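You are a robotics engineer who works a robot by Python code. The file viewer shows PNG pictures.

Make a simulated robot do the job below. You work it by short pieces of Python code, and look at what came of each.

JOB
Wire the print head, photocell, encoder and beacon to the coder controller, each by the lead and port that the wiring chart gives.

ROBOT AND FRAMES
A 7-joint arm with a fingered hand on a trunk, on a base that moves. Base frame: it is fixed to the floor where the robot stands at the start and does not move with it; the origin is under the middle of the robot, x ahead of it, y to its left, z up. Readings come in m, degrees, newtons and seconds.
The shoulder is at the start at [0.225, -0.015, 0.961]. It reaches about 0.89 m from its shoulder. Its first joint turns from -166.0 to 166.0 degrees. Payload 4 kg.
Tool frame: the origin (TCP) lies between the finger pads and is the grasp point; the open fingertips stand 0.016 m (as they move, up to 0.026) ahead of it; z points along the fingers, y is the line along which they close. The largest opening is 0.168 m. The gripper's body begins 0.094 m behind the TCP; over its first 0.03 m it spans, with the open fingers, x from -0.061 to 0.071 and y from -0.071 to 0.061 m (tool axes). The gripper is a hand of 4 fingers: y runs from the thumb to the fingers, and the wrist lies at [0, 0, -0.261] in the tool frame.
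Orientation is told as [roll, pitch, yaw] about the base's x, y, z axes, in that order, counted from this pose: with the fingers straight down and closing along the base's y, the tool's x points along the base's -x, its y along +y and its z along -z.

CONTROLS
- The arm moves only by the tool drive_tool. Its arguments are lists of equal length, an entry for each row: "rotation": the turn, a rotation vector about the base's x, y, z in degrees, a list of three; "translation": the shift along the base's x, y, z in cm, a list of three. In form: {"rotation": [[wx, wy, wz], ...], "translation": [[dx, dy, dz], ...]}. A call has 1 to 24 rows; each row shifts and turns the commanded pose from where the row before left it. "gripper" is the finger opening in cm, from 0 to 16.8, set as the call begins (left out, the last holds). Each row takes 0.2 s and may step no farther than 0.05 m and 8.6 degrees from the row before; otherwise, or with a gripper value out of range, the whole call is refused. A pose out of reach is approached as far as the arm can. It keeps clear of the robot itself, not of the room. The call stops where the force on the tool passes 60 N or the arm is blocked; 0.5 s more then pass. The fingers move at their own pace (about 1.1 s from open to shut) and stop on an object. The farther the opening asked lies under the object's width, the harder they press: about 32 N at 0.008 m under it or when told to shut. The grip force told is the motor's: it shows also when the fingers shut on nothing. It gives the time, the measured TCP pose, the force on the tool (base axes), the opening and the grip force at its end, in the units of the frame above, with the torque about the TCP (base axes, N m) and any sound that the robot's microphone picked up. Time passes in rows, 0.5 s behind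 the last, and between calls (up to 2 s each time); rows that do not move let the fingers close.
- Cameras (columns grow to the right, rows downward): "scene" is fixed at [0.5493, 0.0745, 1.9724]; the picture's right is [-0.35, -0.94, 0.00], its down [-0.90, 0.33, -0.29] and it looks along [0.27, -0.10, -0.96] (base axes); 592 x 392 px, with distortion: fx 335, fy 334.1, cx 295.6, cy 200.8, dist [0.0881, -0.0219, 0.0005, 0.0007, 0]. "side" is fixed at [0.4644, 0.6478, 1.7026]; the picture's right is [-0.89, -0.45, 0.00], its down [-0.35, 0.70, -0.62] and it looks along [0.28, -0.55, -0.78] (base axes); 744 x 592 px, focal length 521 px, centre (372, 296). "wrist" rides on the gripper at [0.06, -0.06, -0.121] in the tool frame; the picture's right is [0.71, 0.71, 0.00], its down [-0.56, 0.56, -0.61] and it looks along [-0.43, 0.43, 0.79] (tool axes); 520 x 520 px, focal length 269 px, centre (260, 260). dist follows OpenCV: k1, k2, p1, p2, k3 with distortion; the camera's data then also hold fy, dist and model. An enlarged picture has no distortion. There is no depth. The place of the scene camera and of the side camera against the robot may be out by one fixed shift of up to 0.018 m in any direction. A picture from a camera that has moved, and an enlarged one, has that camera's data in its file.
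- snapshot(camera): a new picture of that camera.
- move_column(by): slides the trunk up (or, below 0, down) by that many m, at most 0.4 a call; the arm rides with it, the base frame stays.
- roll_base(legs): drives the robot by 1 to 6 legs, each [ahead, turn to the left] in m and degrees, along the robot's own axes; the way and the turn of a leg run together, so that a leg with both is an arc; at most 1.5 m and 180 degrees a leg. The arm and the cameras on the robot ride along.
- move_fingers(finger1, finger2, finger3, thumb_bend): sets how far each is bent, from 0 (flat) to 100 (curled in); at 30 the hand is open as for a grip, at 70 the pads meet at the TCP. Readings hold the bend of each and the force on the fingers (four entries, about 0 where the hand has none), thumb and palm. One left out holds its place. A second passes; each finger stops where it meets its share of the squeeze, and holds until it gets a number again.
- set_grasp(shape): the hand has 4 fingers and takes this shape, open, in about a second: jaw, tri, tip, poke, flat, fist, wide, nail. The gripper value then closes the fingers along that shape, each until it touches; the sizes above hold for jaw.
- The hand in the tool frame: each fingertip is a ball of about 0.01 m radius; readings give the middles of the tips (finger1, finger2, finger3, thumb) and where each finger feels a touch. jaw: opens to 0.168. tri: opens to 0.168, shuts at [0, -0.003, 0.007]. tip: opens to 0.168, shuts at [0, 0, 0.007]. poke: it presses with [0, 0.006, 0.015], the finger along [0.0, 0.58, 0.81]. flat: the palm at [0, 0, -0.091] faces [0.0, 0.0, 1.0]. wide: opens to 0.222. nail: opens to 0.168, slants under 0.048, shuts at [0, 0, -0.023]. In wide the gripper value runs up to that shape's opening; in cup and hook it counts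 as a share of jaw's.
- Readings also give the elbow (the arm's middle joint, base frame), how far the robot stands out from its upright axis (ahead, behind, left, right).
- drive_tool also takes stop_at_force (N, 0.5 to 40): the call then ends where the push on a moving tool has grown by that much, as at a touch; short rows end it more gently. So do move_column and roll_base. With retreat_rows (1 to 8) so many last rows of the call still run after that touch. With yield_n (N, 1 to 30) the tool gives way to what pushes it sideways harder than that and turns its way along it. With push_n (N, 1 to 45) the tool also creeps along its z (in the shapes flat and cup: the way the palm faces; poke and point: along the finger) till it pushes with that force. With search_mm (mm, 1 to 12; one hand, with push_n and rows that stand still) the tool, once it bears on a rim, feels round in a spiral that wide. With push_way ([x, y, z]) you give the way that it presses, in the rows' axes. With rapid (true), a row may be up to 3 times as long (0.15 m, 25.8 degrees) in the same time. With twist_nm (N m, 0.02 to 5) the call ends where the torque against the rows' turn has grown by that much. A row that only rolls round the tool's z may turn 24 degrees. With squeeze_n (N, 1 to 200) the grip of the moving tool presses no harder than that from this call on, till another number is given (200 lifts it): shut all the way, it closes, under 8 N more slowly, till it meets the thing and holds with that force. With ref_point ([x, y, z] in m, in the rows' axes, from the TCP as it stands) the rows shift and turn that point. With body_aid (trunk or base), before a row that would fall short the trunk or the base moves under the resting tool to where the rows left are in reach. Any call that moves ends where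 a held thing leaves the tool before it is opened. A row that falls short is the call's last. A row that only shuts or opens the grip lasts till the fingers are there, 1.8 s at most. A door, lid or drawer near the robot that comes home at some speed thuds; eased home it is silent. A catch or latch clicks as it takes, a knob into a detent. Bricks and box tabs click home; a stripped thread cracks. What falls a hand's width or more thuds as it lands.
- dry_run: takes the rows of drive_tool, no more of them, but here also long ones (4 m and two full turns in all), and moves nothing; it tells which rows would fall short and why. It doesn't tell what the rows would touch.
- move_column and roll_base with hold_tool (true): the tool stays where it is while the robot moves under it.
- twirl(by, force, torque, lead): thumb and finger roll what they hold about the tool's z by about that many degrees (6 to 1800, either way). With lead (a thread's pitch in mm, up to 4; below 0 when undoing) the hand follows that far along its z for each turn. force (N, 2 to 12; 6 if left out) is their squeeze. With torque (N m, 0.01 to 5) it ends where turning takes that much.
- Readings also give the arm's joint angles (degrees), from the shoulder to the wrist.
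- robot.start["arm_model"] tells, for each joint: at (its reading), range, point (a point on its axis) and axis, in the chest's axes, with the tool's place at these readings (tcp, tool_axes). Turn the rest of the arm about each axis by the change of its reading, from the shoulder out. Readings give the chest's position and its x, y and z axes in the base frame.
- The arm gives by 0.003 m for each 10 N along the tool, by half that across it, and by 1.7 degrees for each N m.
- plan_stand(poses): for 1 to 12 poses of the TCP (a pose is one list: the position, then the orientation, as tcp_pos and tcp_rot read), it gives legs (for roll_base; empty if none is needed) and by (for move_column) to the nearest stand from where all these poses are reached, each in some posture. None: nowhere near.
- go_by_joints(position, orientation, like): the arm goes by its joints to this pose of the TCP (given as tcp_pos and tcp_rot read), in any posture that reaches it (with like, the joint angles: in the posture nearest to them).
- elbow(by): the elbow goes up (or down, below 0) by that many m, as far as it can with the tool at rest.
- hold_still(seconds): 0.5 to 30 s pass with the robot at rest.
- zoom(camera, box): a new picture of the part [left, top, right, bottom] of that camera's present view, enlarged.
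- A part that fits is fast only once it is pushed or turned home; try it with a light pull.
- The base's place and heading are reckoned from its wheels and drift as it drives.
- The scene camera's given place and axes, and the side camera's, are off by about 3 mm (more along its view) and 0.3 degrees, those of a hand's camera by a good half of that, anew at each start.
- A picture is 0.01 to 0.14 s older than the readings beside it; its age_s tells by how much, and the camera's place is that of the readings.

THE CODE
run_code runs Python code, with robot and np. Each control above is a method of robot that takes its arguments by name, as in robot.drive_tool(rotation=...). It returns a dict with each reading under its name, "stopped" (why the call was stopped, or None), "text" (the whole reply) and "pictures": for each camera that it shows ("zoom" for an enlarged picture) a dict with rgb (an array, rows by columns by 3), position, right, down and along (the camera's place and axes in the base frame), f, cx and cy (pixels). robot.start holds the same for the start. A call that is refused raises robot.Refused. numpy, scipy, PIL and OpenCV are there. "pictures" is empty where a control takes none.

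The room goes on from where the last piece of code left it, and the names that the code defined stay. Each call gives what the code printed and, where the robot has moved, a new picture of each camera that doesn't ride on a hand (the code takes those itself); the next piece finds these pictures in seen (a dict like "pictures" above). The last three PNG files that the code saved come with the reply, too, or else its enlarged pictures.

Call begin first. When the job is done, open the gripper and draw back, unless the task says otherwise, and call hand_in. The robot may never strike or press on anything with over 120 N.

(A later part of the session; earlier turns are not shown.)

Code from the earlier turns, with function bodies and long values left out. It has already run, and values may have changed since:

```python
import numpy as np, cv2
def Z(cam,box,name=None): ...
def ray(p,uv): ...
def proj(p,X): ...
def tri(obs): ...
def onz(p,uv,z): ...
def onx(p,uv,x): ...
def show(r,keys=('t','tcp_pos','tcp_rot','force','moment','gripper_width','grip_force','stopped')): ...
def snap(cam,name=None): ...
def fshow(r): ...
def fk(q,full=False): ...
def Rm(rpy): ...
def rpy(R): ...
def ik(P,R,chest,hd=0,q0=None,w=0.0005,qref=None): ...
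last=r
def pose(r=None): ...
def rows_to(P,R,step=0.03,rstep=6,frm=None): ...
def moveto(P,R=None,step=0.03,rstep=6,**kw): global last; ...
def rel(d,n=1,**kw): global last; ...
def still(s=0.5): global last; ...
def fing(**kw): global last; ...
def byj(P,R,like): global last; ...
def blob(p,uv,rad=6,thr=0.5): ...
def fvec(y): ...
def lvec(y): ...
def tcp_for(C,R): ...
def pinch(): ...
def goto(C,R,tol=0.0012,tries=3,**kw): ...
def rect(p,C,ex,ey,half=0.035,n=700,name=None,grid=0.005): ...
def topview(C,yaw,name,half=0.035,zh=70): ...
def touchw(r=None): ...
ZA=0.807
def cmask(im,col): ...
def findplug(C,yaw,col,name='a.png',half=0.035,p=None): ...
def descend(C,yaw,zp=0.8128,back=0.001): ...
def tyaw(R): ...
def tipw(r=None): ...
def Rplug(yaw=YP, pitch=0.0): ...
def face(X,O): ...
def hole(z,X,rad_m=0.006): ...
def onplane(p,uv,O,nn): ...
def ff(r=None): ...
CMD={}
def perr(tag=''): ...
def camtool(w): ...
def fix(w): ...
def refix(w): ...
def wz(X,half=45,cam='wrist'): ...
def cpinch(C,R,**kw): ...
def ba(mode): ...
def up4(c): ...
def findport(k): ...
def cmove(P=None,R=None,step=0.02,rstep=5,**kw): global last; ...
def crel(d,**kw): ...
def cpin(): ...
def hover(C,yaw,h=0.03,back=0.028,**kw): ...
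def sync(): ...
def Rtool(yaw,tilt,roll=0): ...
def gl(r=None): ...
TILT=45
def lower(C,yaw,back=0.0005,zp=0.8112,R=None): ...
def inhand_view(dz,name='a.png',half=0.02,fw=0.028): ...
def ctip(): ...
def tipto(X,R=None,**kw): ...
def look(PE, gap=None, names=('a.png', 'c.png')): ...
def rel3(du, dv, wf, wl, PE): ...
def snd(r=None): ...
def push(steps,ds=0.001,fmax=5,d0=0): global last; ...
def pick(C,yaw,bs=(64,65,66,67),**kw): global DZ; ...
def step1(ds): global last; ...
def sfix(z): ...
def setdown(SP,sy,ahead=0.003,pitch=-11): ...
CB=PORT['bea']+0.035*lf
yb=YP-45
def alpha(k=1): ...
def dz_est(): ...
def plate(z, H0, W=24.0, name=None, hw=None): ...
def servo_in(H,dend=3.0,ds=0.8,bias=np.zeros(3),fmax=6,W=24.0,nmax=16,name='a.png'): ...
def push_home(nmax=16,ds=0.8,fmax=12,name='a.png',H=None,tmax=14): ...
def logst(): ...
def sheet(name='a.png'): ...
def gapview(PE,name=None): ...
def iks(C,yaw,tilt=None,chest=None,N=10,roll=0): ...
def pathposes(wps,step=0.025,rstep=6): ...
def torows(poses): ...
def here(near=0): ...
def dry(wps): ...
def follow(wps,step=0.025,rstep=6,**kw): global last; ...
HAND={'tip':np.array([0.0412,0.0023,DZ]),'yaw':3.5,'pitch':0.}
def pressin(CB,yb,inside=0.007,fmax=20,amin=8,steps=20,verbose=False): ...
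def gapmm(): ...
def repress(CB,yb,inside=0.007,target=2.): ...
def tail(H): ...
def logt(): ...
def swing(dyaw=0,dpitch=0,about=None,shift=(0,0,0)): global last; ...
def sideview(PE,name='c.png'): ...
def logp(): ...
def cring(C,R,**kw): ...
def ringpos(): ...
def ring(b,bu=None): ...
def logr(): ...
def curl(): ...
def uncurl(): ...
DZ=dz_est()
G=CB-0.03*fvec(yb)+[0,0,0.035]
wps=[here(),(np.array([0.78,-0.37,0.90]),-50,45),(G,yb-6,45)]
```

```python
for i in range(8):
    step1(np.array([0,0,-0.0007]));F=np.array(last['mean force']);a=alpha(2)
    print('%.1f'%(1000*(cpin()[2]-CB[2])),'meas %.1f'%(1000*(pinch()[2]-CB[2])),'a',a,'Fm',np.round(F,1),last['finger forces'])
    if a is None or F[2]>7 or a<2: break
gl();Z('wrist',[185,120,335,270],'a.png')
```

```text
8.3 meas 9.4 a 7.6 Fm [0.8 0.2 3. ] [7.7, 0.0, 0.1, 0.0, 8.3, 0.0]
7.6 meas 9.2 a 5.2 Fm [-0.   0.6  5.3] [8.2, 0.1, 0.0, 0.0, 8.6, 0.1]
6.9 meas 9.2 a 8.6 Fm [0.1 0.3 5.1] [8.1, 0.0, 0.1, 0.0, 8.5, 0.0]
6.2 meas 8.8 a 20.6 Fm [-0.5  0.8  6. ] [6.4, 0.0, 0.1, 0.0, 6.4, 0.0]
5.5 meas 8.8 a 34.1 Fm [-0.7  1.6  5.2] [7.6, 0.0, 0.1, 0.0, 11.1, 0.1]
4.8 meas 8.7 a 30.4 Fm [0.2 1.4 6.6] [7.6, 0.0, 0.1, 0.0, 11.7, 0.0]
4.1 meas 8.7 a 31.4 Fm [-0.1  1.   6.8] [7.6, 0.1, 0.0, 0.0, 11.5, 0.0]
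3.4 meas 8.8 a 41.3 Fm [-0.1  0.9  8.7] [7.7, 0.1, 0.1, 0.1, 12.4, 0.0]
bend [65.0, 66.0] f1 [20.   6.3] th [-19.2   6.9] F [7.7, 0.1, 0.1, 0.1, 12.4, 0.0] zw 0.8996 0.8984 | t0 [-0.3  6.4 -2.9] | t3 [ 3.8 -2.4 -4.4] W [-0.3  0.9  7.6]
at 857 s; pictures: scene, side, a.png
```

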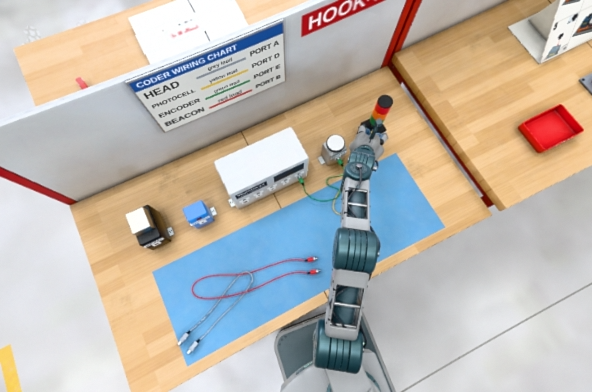

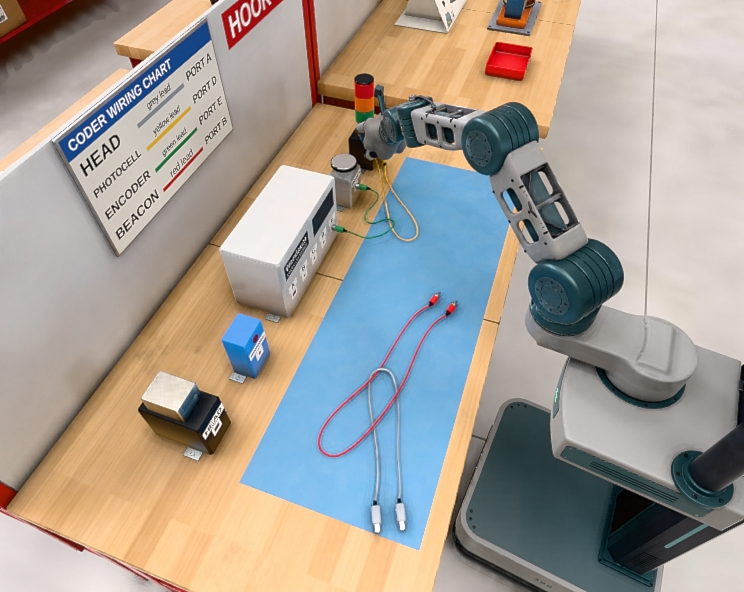

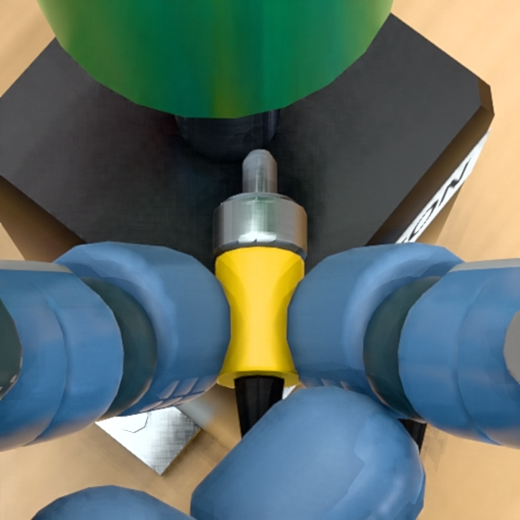

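```python
crel([0,0,0.005],step=0.0012);gl()
crel([0,0,0.012],step=0.003);gl()
crel(-0.03*fvec(yb)+[0,0,0.005],step=0.008);sync();gl()
DZ=dz_est();print(DZ);inhand_view(DZ,'a.png');print(gapmm())
```

```text
bend [65.0, 65.0] f1 [20.6  9.3] th [-19.2   6.9] F [8.1, 0.1, 0.0, 0.1, 8.0, 0.1] zw 0.8983 0.8992 | t0 [-1.6  7.4 -0.8] | t3 [ 1.1 -7.3 -1.4] W [-0.6  0.2  2.3]
bend [65.0, 66.0] f1 [19.2  9.4] th [-22.3   9.2] F [3.2, 0.0, 0.0, 0.1, 2.9, 0.0] zw 0.9086 0.9101 | t0 [-0.2  8.1 -1.3] | t3 [-1.1 -7.7 -2. ] W [-0.2 -0.4  0. ]
bend [64.0, 65.0] f1 [20.6  7.6] th [-17.1   6.3] F [3.5, 0.0, 0.1, 0.0, 3.8, 0.1] zw 0.9158 0.9154 | t0 [-0.   6.5 -1. ] | t3 [ 1.5 -5.9 -1.2] W [ 0.1 -0.   0.2]
pad mid [ 0.0144 -0.0016  0.0046] alpha 13.4
0.001387486802534122
7.9
at 863 s; pictures: scene, side, a.png
```

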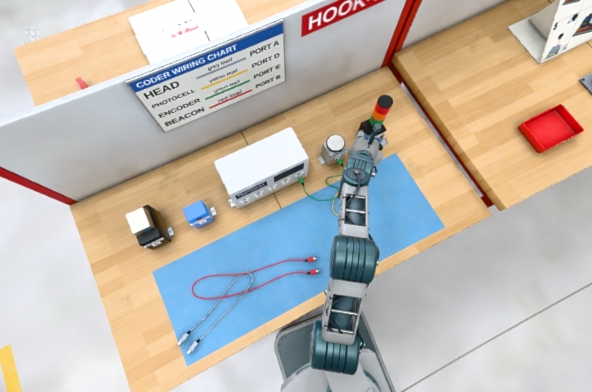

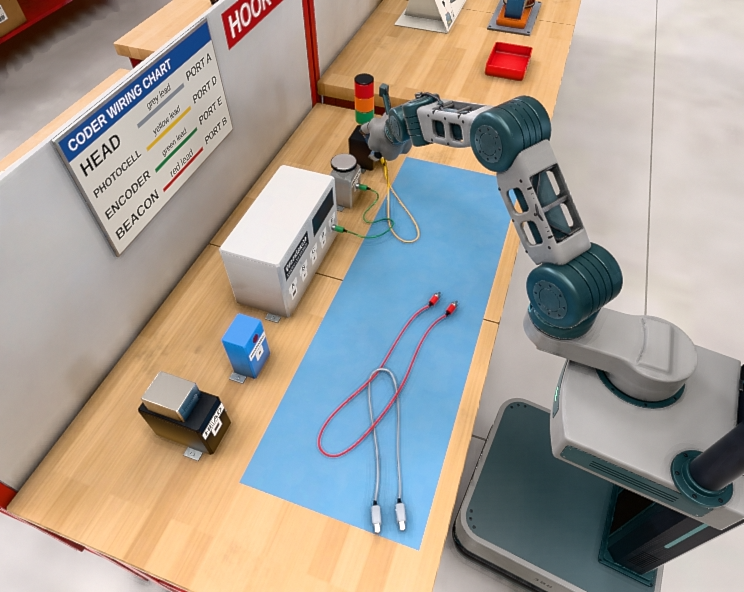

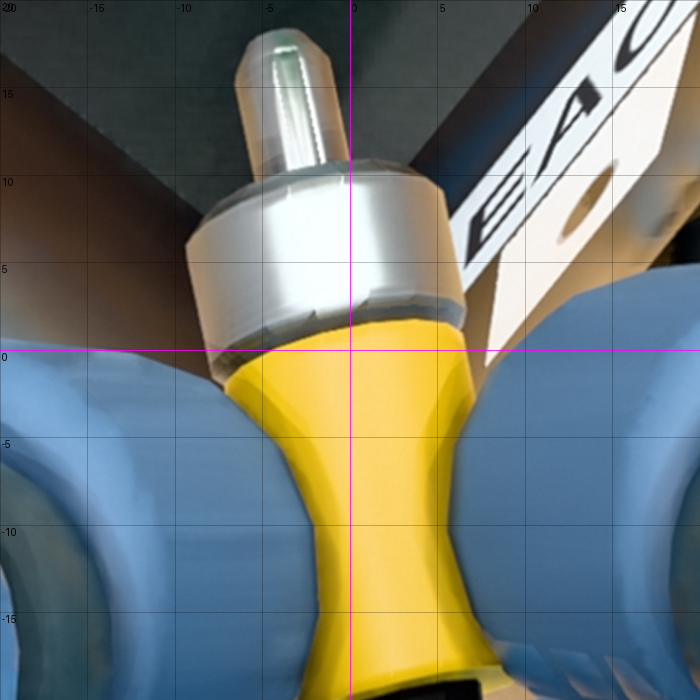

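```python
def prop_tighten(CB,yb,hy,inside=0.005,bs=(65,66,67),fc=2.5):
    G=CB+inside*fvec(yb);G[2]=CB[2]+0.0135
    R=Rtool(yb-hy,TILT)
    cpinch(G+[0,0,0.012],R,step=0.008);cpinch(G+[0,0,0.000],R,step=0.004)
    for i in range(12):
        step1(np.array([0,0,-0.001]));F=np.array(last['mean force'])
        if F[2]>fc or last['stopped']: break
    print('contact at %.1f %.1f'%(1000*(cpin()[2]-CB[2]),1000*(pinch()[2]-CB[2])),F);gl()
    for b in bs:
        fing(finger1=b,thumb_bend=b);gl()
prop_tighten(CB,yb,5)
crel([0,0,0.004],step=0.0012);gl()
crel([0,0,0.012],step=0.003);gl()
crel(-0.03*fvec(yb)+[0,0,0.005],step=0.008);sync();gl()
DZ=dz_est();print(DZ);inhand_view(DZ,'a.png');print(gapmm())
```

```text
contact at 8.5 9.0 [0.64 0.58 2.73]
bend [63.0, 67.0] f1 [23.8  7.8] th [-13.7   5.3] F [7.9, 0.0, 0.0, 0.1, 8.0, 0.1] zw 0.9011 0.8971 | t0 [-3.6  5.9 -2.2] | t3 [ 3.1 -6.4  0.4] W [0.1 0.5 3.1]
bend [61.0, 69.0] f1 [25.9  9.2] th [-13.5   7. ] F [1.9, 0.0, 0.0, 0.0, 6.4, 0.0] zw 0.9019 0.8973 | t0 [-3.2  6.6 -3.2] | t3 [ 6.7 -1.5 -5.8] W [0.2 3.  4.5]
bend [65.0, 69.0] f1 [18.8  7.9] th [-18.7  10.7] F [9.8, 0.0, 0.0, 0.0, 11.1, 0.0] zw 0.9001 0.8978 | t0 [ 1.2  6.  -2.3] | t3 [-1.6 -7.2 -0. ] W [-2.6  2.2  5.8]
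bend [65.0, 67.0] f1 [20.1  7.2] th [-20.    8.7] F [9.0, 0.1, 0.0, 0.1, 10.7, 0.0] zw 0.8990 0.8975 | t0 [-1.3  7.2 -0.7] | t3 [ 2.2 -4.6  0.7] W [-0.2  1.1  3. ]
STOP stopped in row 2: the held thing left the tool; the commanded pose is now the measured one
bend [66.0, 64.0] f1 [18.3  7.6] th [-33.2  13.3] F [0.1, 0.0, 0.0, 0.0, 0.0, 0.0] zw 0.8989 0.9021 W [0.2 0.4 0.5]
bend [66.0, 67.0] f1 [18.3  7.6] th [-16.3   7.1] F [0.0, 0.0, 0.0, 0.1, 0.0, 0.1] zw 0.9115 0.9105 W [ 0.2  0.6 -0.6]
bend [66.0, 67.0] f1 [18.3  7.6] th [-16.3   7.1] F [0.0, 0.1, 0.0, 0.0, 0.0, 0.1] zw 0.9163 0.9153 W [ 0.1  0.8 -0.1]
pad mid [ 0.0139 -0.0006  0.0036] alpha None
Traceback (most recent call last):
  File "code107", line 15, in <module>
    DZ=dz_est();print(DZ);inhand_view(DZ,'a.png');print(gapmm())
  File "code57", line 8, in dz_est
    print('pad mid',m,'alpha',a);return m[2]-0.0138*np.sin(np.radians(a))
                                                           ~~~~~~~~~~^^^
TypeError: loop of ufunc does not support argument 0 of type NoneType which has no callable radians method
at 879 s; pictures: scene, side
```

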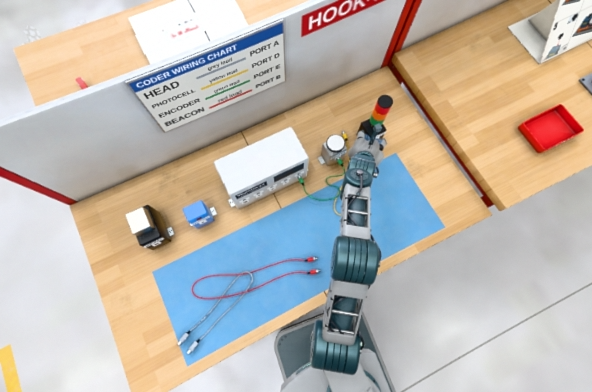

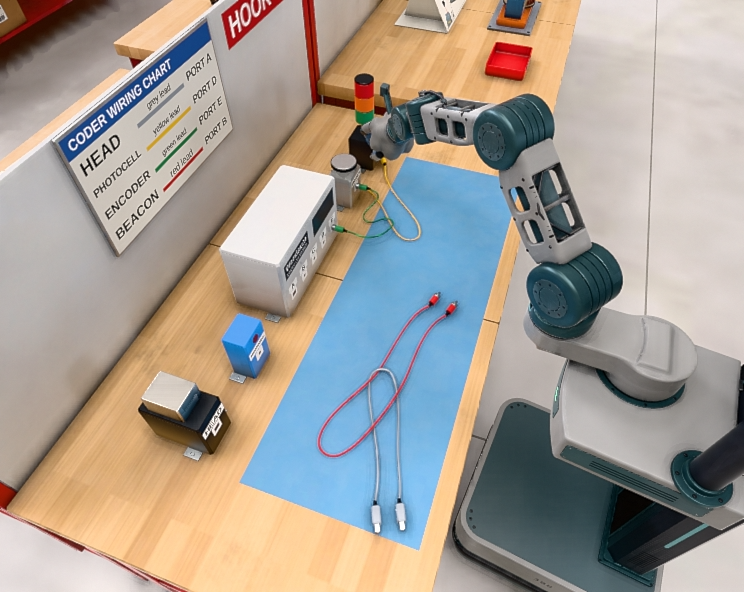

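```python
fing(finger1=62,thumb_bend=62)
h=here();follow([h,(np.array([0.90,-0.33,1.0]),-30,45),(np.array([0.76,-0.40,1.0]),-40,45)])
Z('side',[310,110,450,250],'a.png');Z('scene',[290,100,440,230],'b.png');snap('wrist','c.png');print(last['bend'],np.round(np.array(last['fingertips'])*1000,1))
```

```text
[2.8, 53.5, 5.0, 115.4, -12.0, 15.2, 126.4]
[62.0, 100.0, 87.0, 62.0] [[ 25.8   0.1   6.8]
 [  0.1 -24.  -54.4]
 [ 17.   -0.2 -24.4]
 [  0.  -25.7   6.8]]
at 882 s; pictures: scene, side, a.png, b.png, c.png
```

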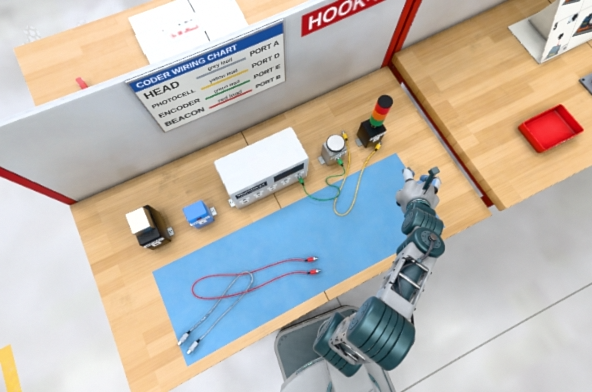

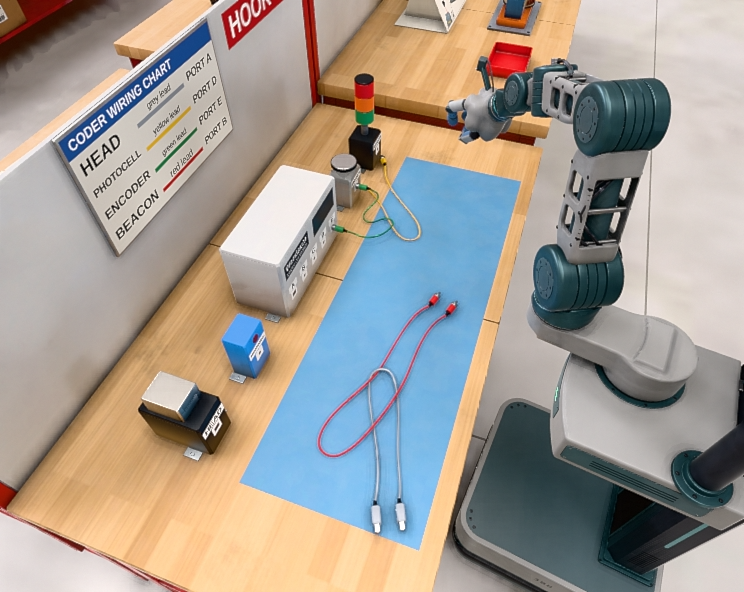

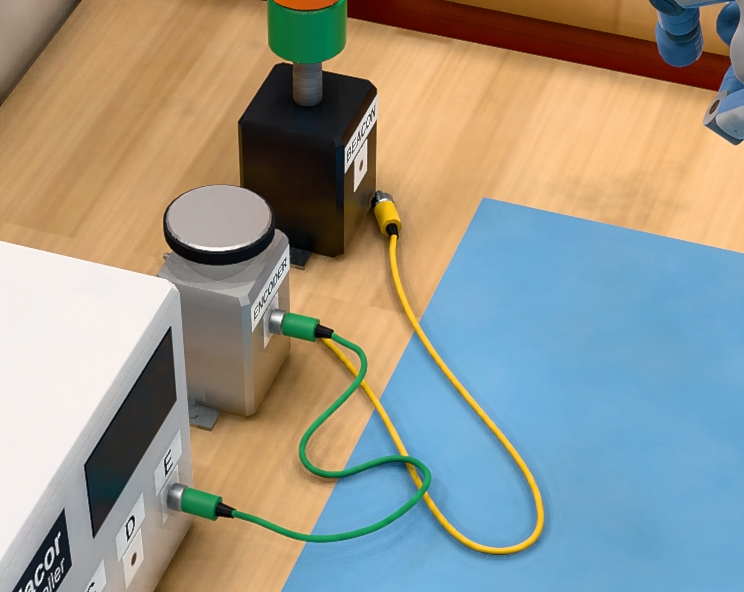

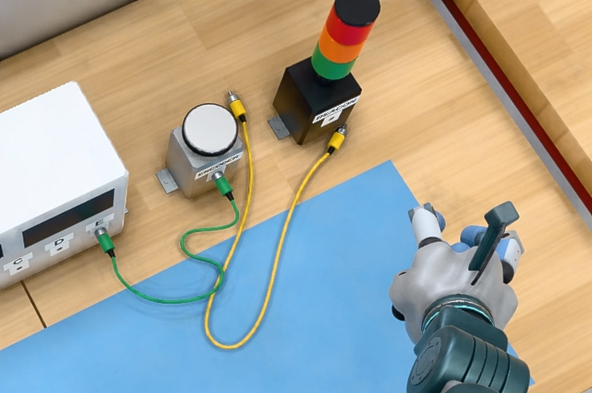

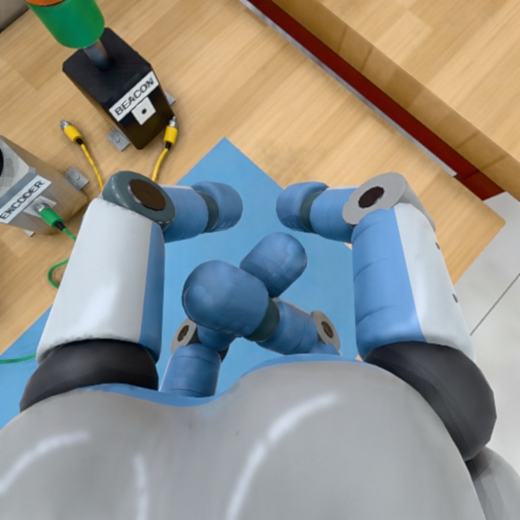

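```python
for b in (91,94):
    fing(finger3=b);print(b,last['bend'],np.round(np.array(last['fingertips'])[1:3]*1000,1),last['finger forces'])
    if last['fingertips'][2][0]<0.0145: break
h=here();follow([h,(np.array([0.75,-0.14,0.90]),-20,45)]);sync()
w=fix(snap('wrist','b.png'))
rect(w,np.array([0.80,-0.17,0.802]),-lvec(0),fvec(0),half=0.12,name='a.png',grid=0.02)
```

```text
91 [62.0, 100.0, 88.0, 62.0] [[ -0.1 -23.9 -56.1]
 [ 16.7   0.5 -26. ]] [0.0, 0.1, 0.0, 0.1, 0.0, 0.1]
94 [62.0, 100.0, 89.0, 62.0] [[ -0.3 -23.6 -56.8]
 [ 17.5  -0.4 -27.4]] [0.0, 0.0, 0.0, 0.0, 0.1, 0.0]
[-33.0, 81.0, 3.0, 143.6, -19.4, -7.7, 111.6]
at 888 s; pictures: scene, side, b.png, a.png
```

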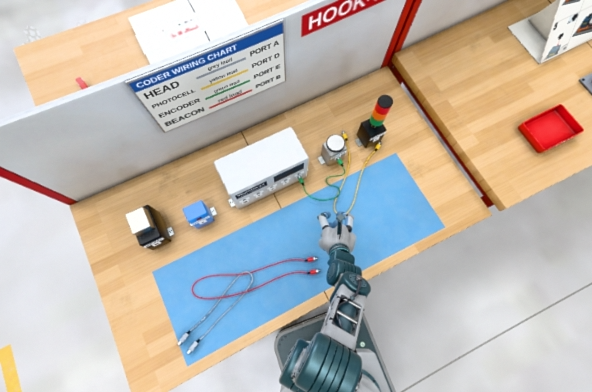

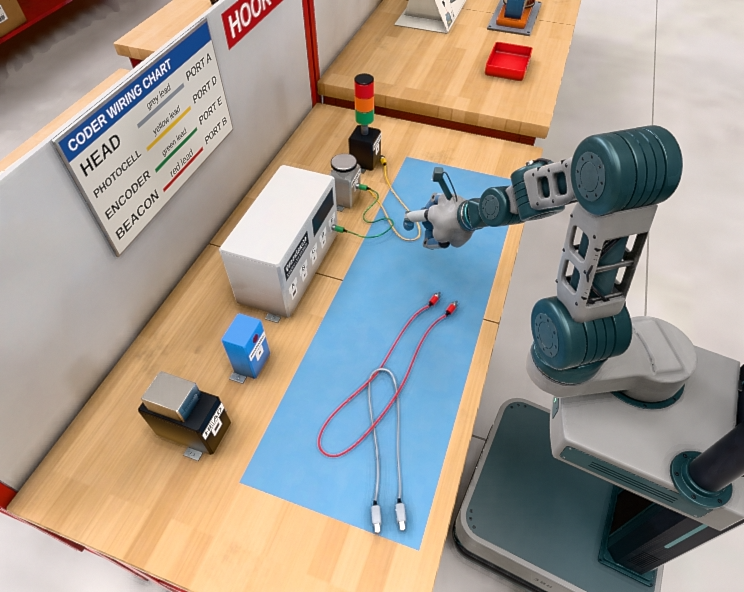

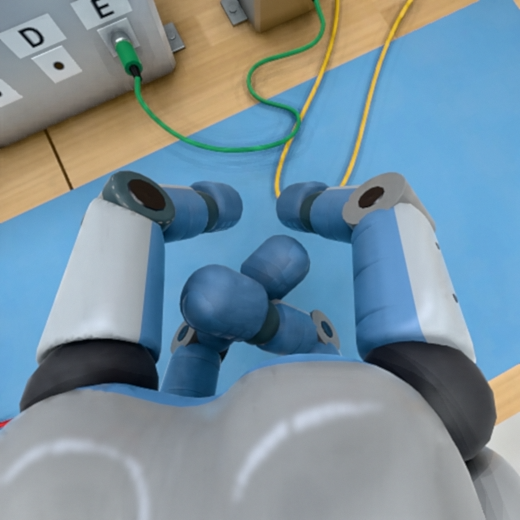

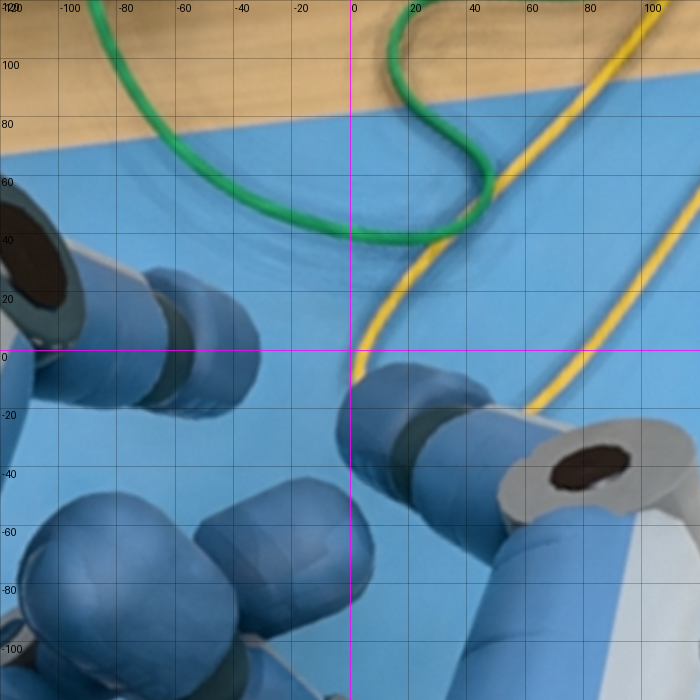

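```python
fing(finger1=68,thumb_bend=68)
A0=np.array([0.800,-0.207,0.8125]);A1=np.array([0.635,-0.17,0.8125])
wps=[here(),(A0+[0,0,0.05],-35,25),(A0+[0,0,0.012],-35,25)]
dry(wps+[(A0,-35,25),(A1,-35,25)])
follow(wps,step=0.015);Z('wrist',[160,110,360,310],'a.png')
cpinch(A0,CMD['R'],step=0.003);gl()
cpinch(A0+0.3*(A1-A0),CMD['R'],step=0.006);gl();Z('side',[310,110,490,290],'b.png')
```

```text
every row is in reach
fingertips at the last pose, as now bent (base frame): [[0.627, -0.178, 0.81], [0.624, -0.142, 0.872], [0.614, -0.17, 0.843], [0.637, -0.16, 0.811]]
[-29.1, 64.0, 28.8, 110.9, 0.0, 15.2, 134.8]
bend [67.0, 68.0] f1 [15.2  8.4] th [-12.5   5.9] F [2.6, 0.0, 0.0, 0.0, 1.7, 0.1] zw 0.8108 0.8123 | t0 [ 5.5 -5.7 -8.8] | t3 [  6.    5.1 -10.6] W [-3.2  0.1  4.1]
STOP stopped in row 5: the held thing left the tool; the commanded pose is now the measured one
bend [68.0, 68.0] f1 [14.4  8. ] th [-12.5   5.9] F [0.0, 0.1, 0.0, 0.0, 0.8, 0.0] zw 0.8116 0.8129 | t3 [  5.9   5.4 -11.1] W [-0.2  0.4  0.5]
at 895 s; pictures: scene, side, a.png, b.png
```

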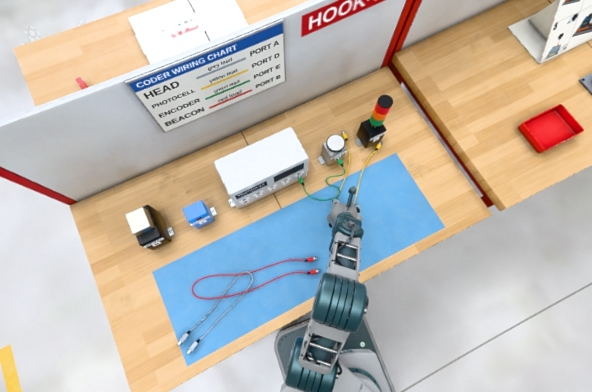

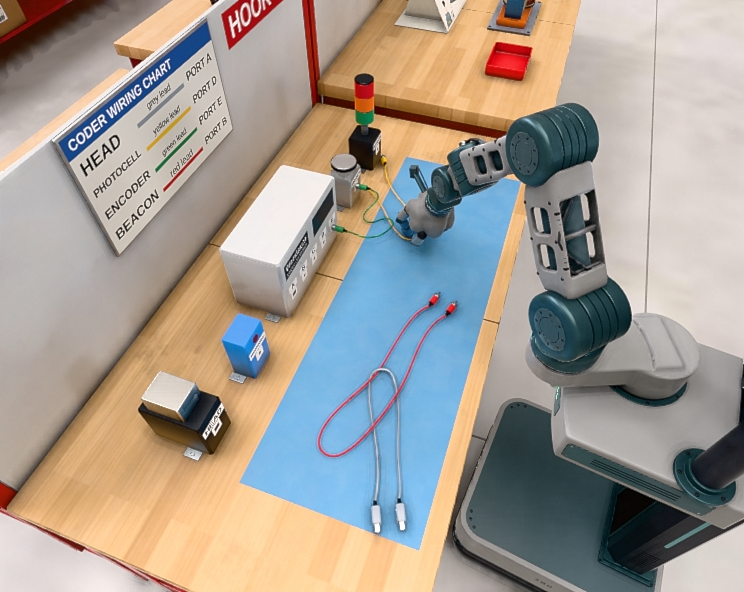

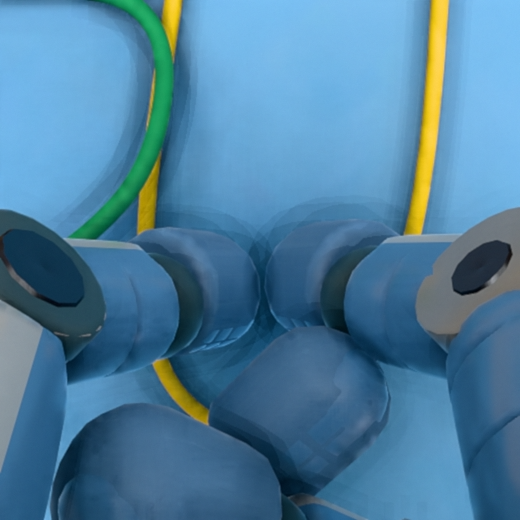

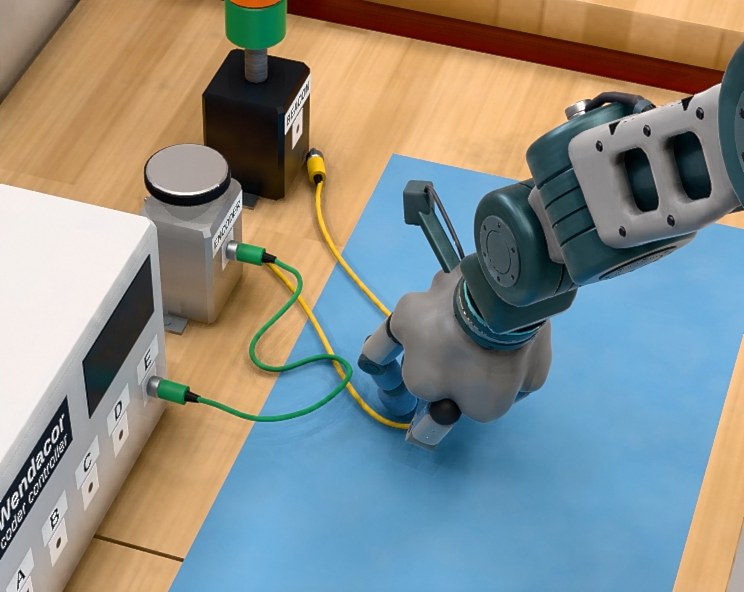

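```python
print(cpin(),pinch())
def dragto(A,step=0.008):
    for k in range(6):
        r=cpinch(A,Rtool(*DR),step=step)
        if not r['stopped'] or 'held thing' not in r['stopped']: break
DR=(-35,25)
A0[2]=A1[2]=0.8133
dragto(A0+0.45*(A1-A0));gl();Z('side',[310,110,490,290],'a.png')
dragto(A1);gl();Z('side',[330,130,530,330],'b.png')
```

```text
[ 0.7825 -0.2029  0.8141] [ 0.7825 -0.2029  0.8141]
bend [67.0, 68.0] f1 [14.7  8.6] th [-14.    7.3] F [5.1, 0.0, 0.0, 0.0, 0.0, 0.0] zw 0.8097 0.8107 | t0 [  4.3  -4.2 -10.5] W [-2.  -0.5  5. ]
bend [67.0, 68.0] f1 [14.4  6.7] th [-14.    5.7] F [0.7, 0.0, 0.0, 0.0, 0.1, 0.0] zw 0.8111 0.8118 | t0 [  6.1  -6.1 -11.1] W [-0.7 -0.6  2.5]
at 901 s; pictures: scene, side, a.png, b.png
```

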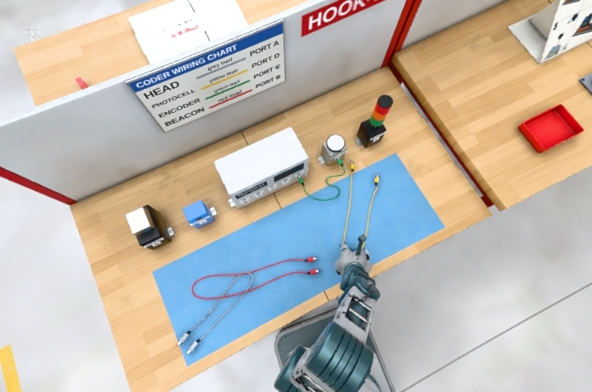

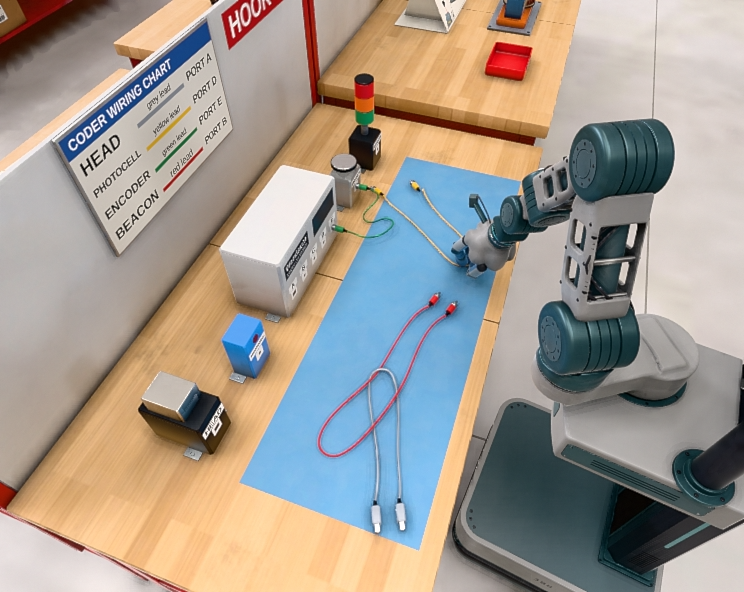

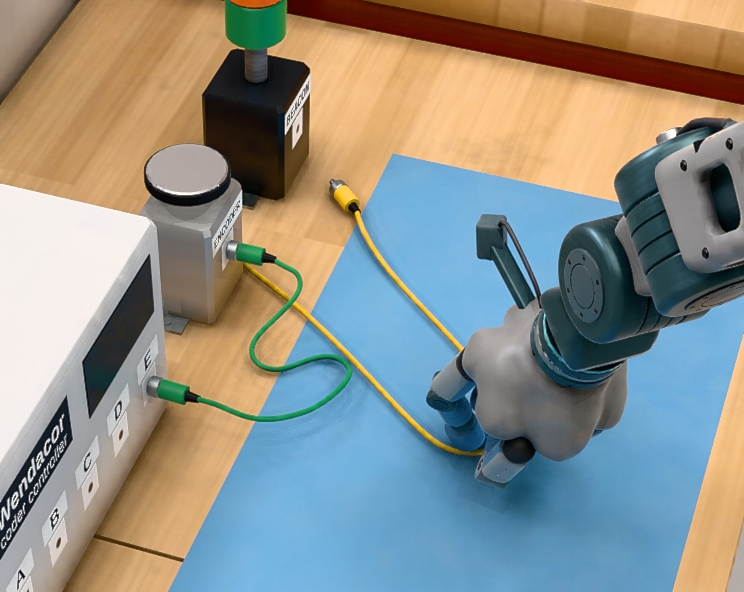

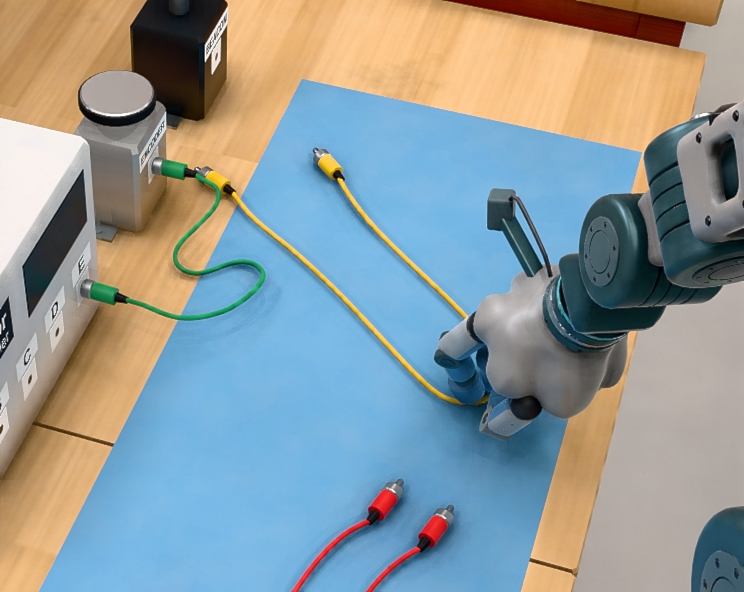

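```python
A2=np.array([0.572,-0.175,0.8133])
dry([here(),(A2,-35,25)])
dragto(A2);gl();print(last['joint angles'])
crel([0.008,-0.003,0.03],step=0.006);fing(finger1=62,thumb_bend=62)
follow([here(),(np.array([0.70,-0.29,0.92]),-30,45)]);sync()
w=fix(snap('wrist','b.png'))
rect(w,np.array([0.80,-0.32,ZA]),-lvec(0),fvec(0),half=0.10,name='a.png',grid=0.02)
```

```text
every row is in reach
fingertips at the last pose, as now bent (base frame): [[0.563, -0.182, 0.81], [0.562, -0.148, 0.872], [0.551, -0.176, 0.844], [0.575, -0.166, 0.81]]
bend [67.0, 68.0] f1 [14.4  6.7] th [-13.8   6.7] F [0.0, 0.0, 0.0, 0.0, 0.0, 0.0] zw 0.8125 0.8124 W [0.  0.4 3.5]
[-51.1, 117.9, 14.4, 138.9, -13.3, 5.1, 106.5]
[-39.3, 107.8, 18.0, 119.4, -26.3, 4.4, 107.5]
at 909 s; pictures: scene, side, b.png, a.png
```

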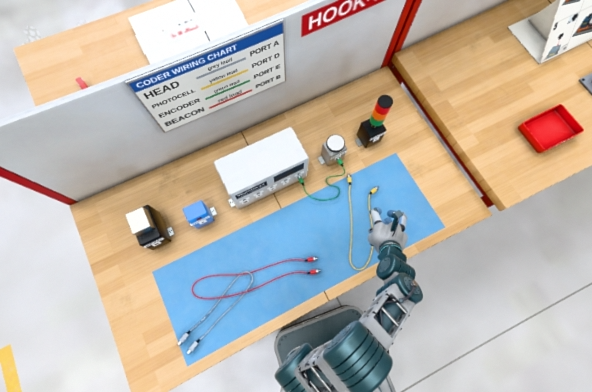

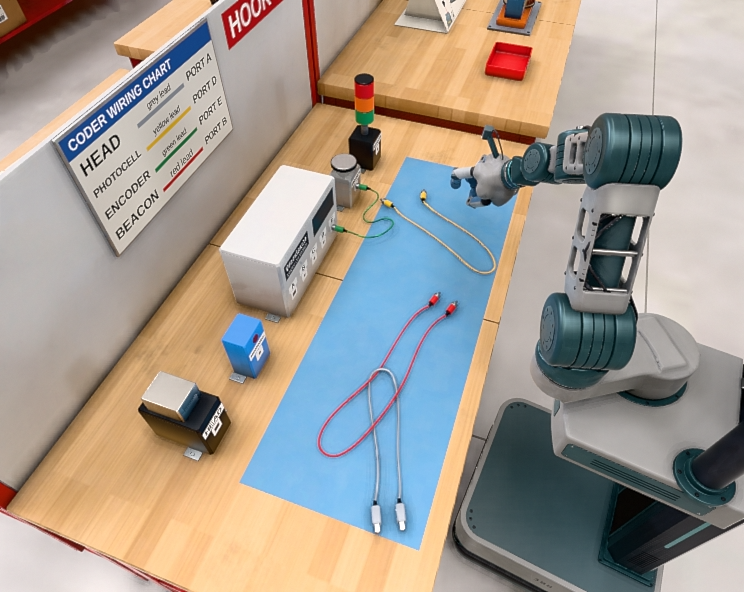

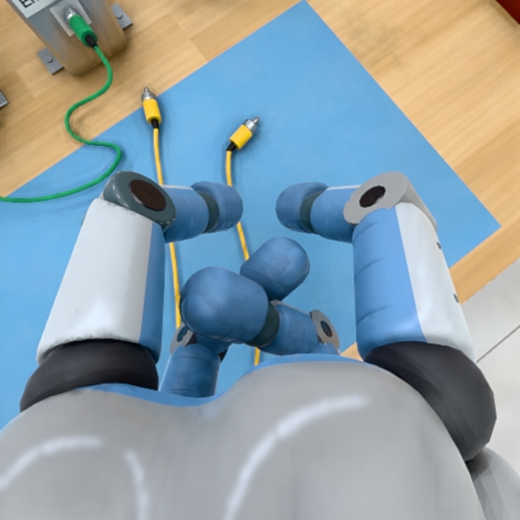

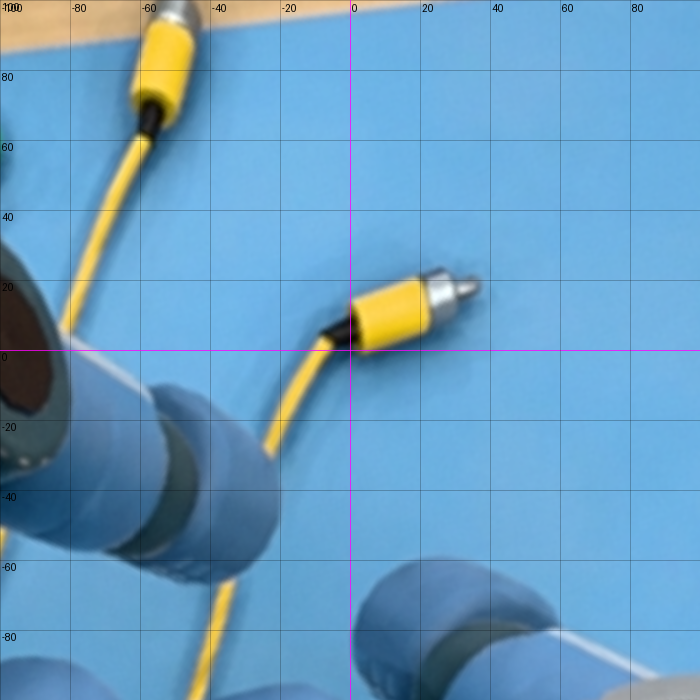

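```python
Y1=np.array([0.882,-0.266,ZA]);y1=-14
def gohover(C,yaw,like,h=0.08,back=0.04,tilt=45):
    R=Rtool(yaw,tilt);P=tcp_for(np.array(C)+[0,0,h]-back*fvec(yaw),R)
    byj(P,R,like);CMD['P'],CMD['R']=P,R;print(last['joint angles'],last['stopped'])
crel([0.02,0,0.03])
gohover(Y1,y1,[-5,40,30,105,0,5,125],h=0.12)
hover(Y1,y1,h=0.035,back=0.022,step=0.012)
Y1,y1=findplug(Y1,y1,'y');print(Y1,y1,last['joint angles']);snap('wrist','b.png')
```

```text
[4.7, 39.3, 12.0, 126.1, -20.6, 1.0, 113.0] None
width 0.0137 len 0.0215 off [-0.001  -0.0048] dyaw 0.0
[ 0.8776 -0.2639  0.807 ] -14.0 [4.9, 37.5, 29.2, 123.2, -20.1, -12.9, 109.3]
at 914 s; pictures: scene, side, a.png, b.png
```

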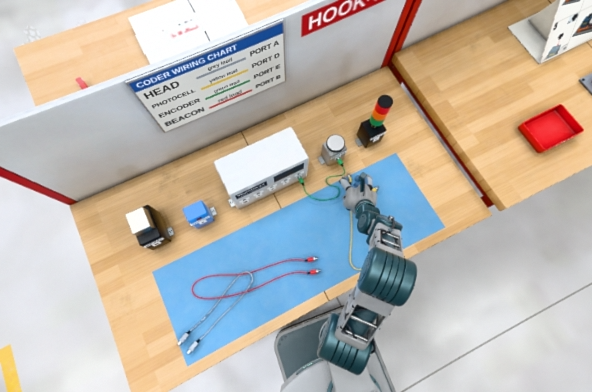

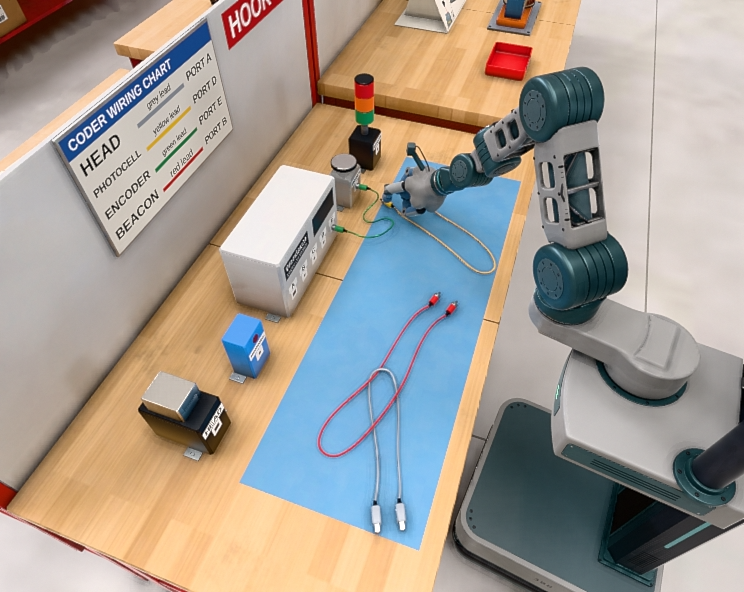

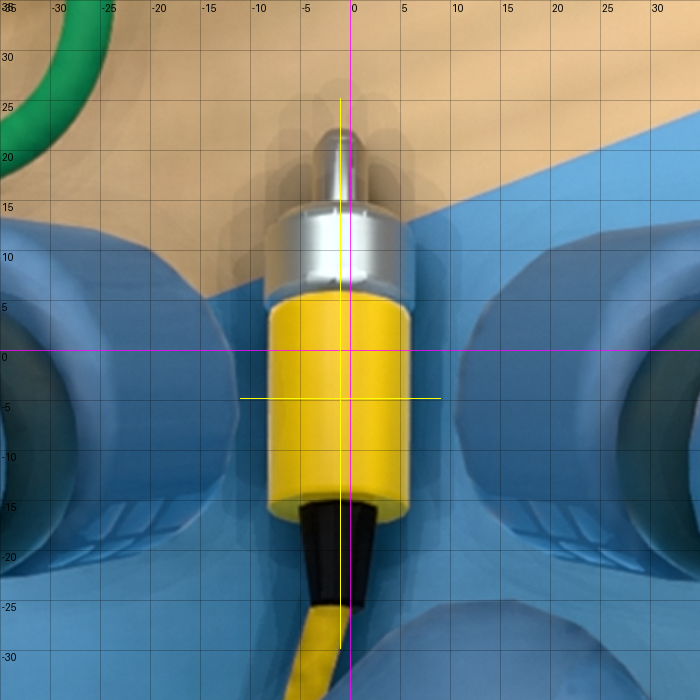

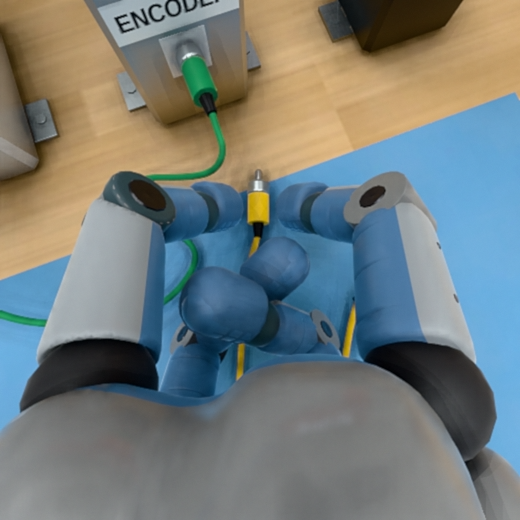

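```python
pick(Y1,y1,bs=(64,65,66),back=-0.003,zp=0.8106)
crel([0,0,0.02],step=0.005);gl()
DZ=dz_est();inhand_view(DZ,'a.png');snap('wrist','b.png')
```

```text
offset [0.1 0.5 0.3] [0.5 0.7 0.5]
bend [62.0, 62.0] f1 [25.8  5.7] th [-26.    7.4] F [0.0, 0.0, 0.1, 0.1, 0.0, 0.0] zw 0.8137 0.8123 W [-0.5  0.5  0.2]
bend [64.0, 64.0] f1 [21.9  6.4] th [-22.2   6.3] F [0.1, 0.0, 0.0, 0.0, 0.0, 0.1] zw 0.8114 0.8114 W [ 0.6  0.4 -0.2]
bend [65.0, 65.0] f1 [20.7  8.4] th [-19.8   6.7] F [3.9, 0.0, 0.1, 0.0, 3.0, 0.1] zw 0.8101 0.8111 | t0 [-0.9  7.9 -1.7] | t3 [-0.  -6.9 -2. ] W [ 1.  -0.6  2.8]
bend [65.0, 65.0] f1 [20.   6.5] th [-19.8   6.7] F [3.4, 0.0, 0.1, 0.1, 2.5, 0.1] zw 0.8110 0.8108 | t0 [ 1.5  7.6 -2.7] | t3 [-0.5 -6.5 -2.1] W [ 0.5 -0.2  1.6]
bend [65.0, 65.0] f1 [18.   7.7] th [-18.1   6.1] F [6.8, 0.1, 0.0, 0.1, 6.3, 0.0] zw 0.8171 0.8181 | t0 [-0.3  7.2 -1.9] | t3 [ 1.7 -5.5 -2.3] W [-0.7 -0.1  1.1]
STOP stopped in row 5: the held thing left the tool; the commanded pose is now the measured one
bend [66.0, 66.0] f1 [17.6  6.6] th [-17.7   5.6] F [0.0, 0.1, 0.1, 0.0, 0.0, 0.0] zw 0.8322 0.8327 W [ 0.7 -0.8 -0.6]
pad mid [0.0133 0.0001 0.0047] alpha None
Traceback (most recent call last):
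  File "code114", line 3, in <module>
    DZ=dz_est();inhand_view(DZ,'a.png');snap('wrist','b.png')
  File "code57", line 8, in dz_est
    print('pad mid',m,'alpha',a);return m[2]-0.0138*np.sin(np.radians(a))
                                                           ~~~~~~~~~~^^^
TypeError: loop of ufunc does not support argument 0 of type NoneType which has no callable radians method
at 926 s; pictures: scene, side
```

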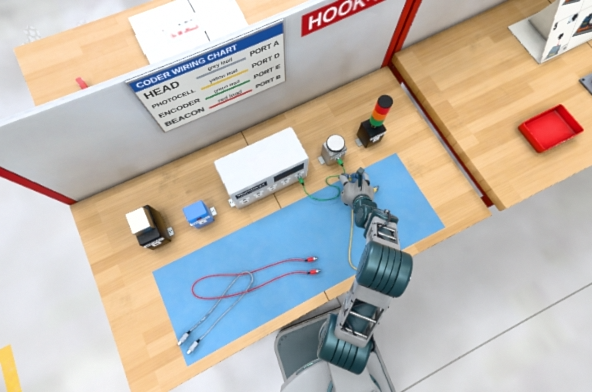

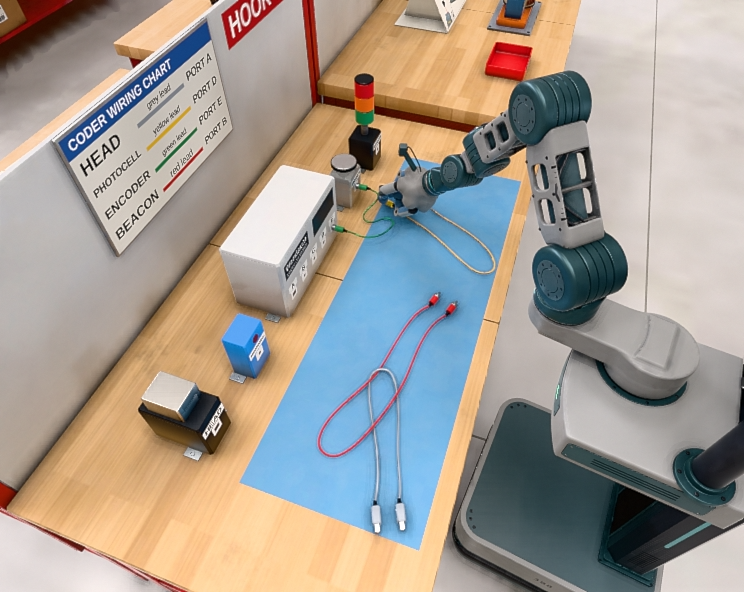

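```python
fing(finger1=62,thumb_bend=62)
hover(Y1,y1,h=0.035,back=0.022,step=0.012)
Y1,y1=findplug(Y1,y1,'y');print(Y1,y1,last['joint angles']);snap('wrist','b.png')
```

```text
width 0.0138 len 0.0217 off [ 0.0047 -0.0001] dyaw 3.0
[ 0.8763 -0.2684  0.807 ] -11.0 [4.5, 38.0, 28.7, 124.6, -20.3, -13.7, 108.9]
at 928 s; pictures: scene, side, a.png, b.png
```

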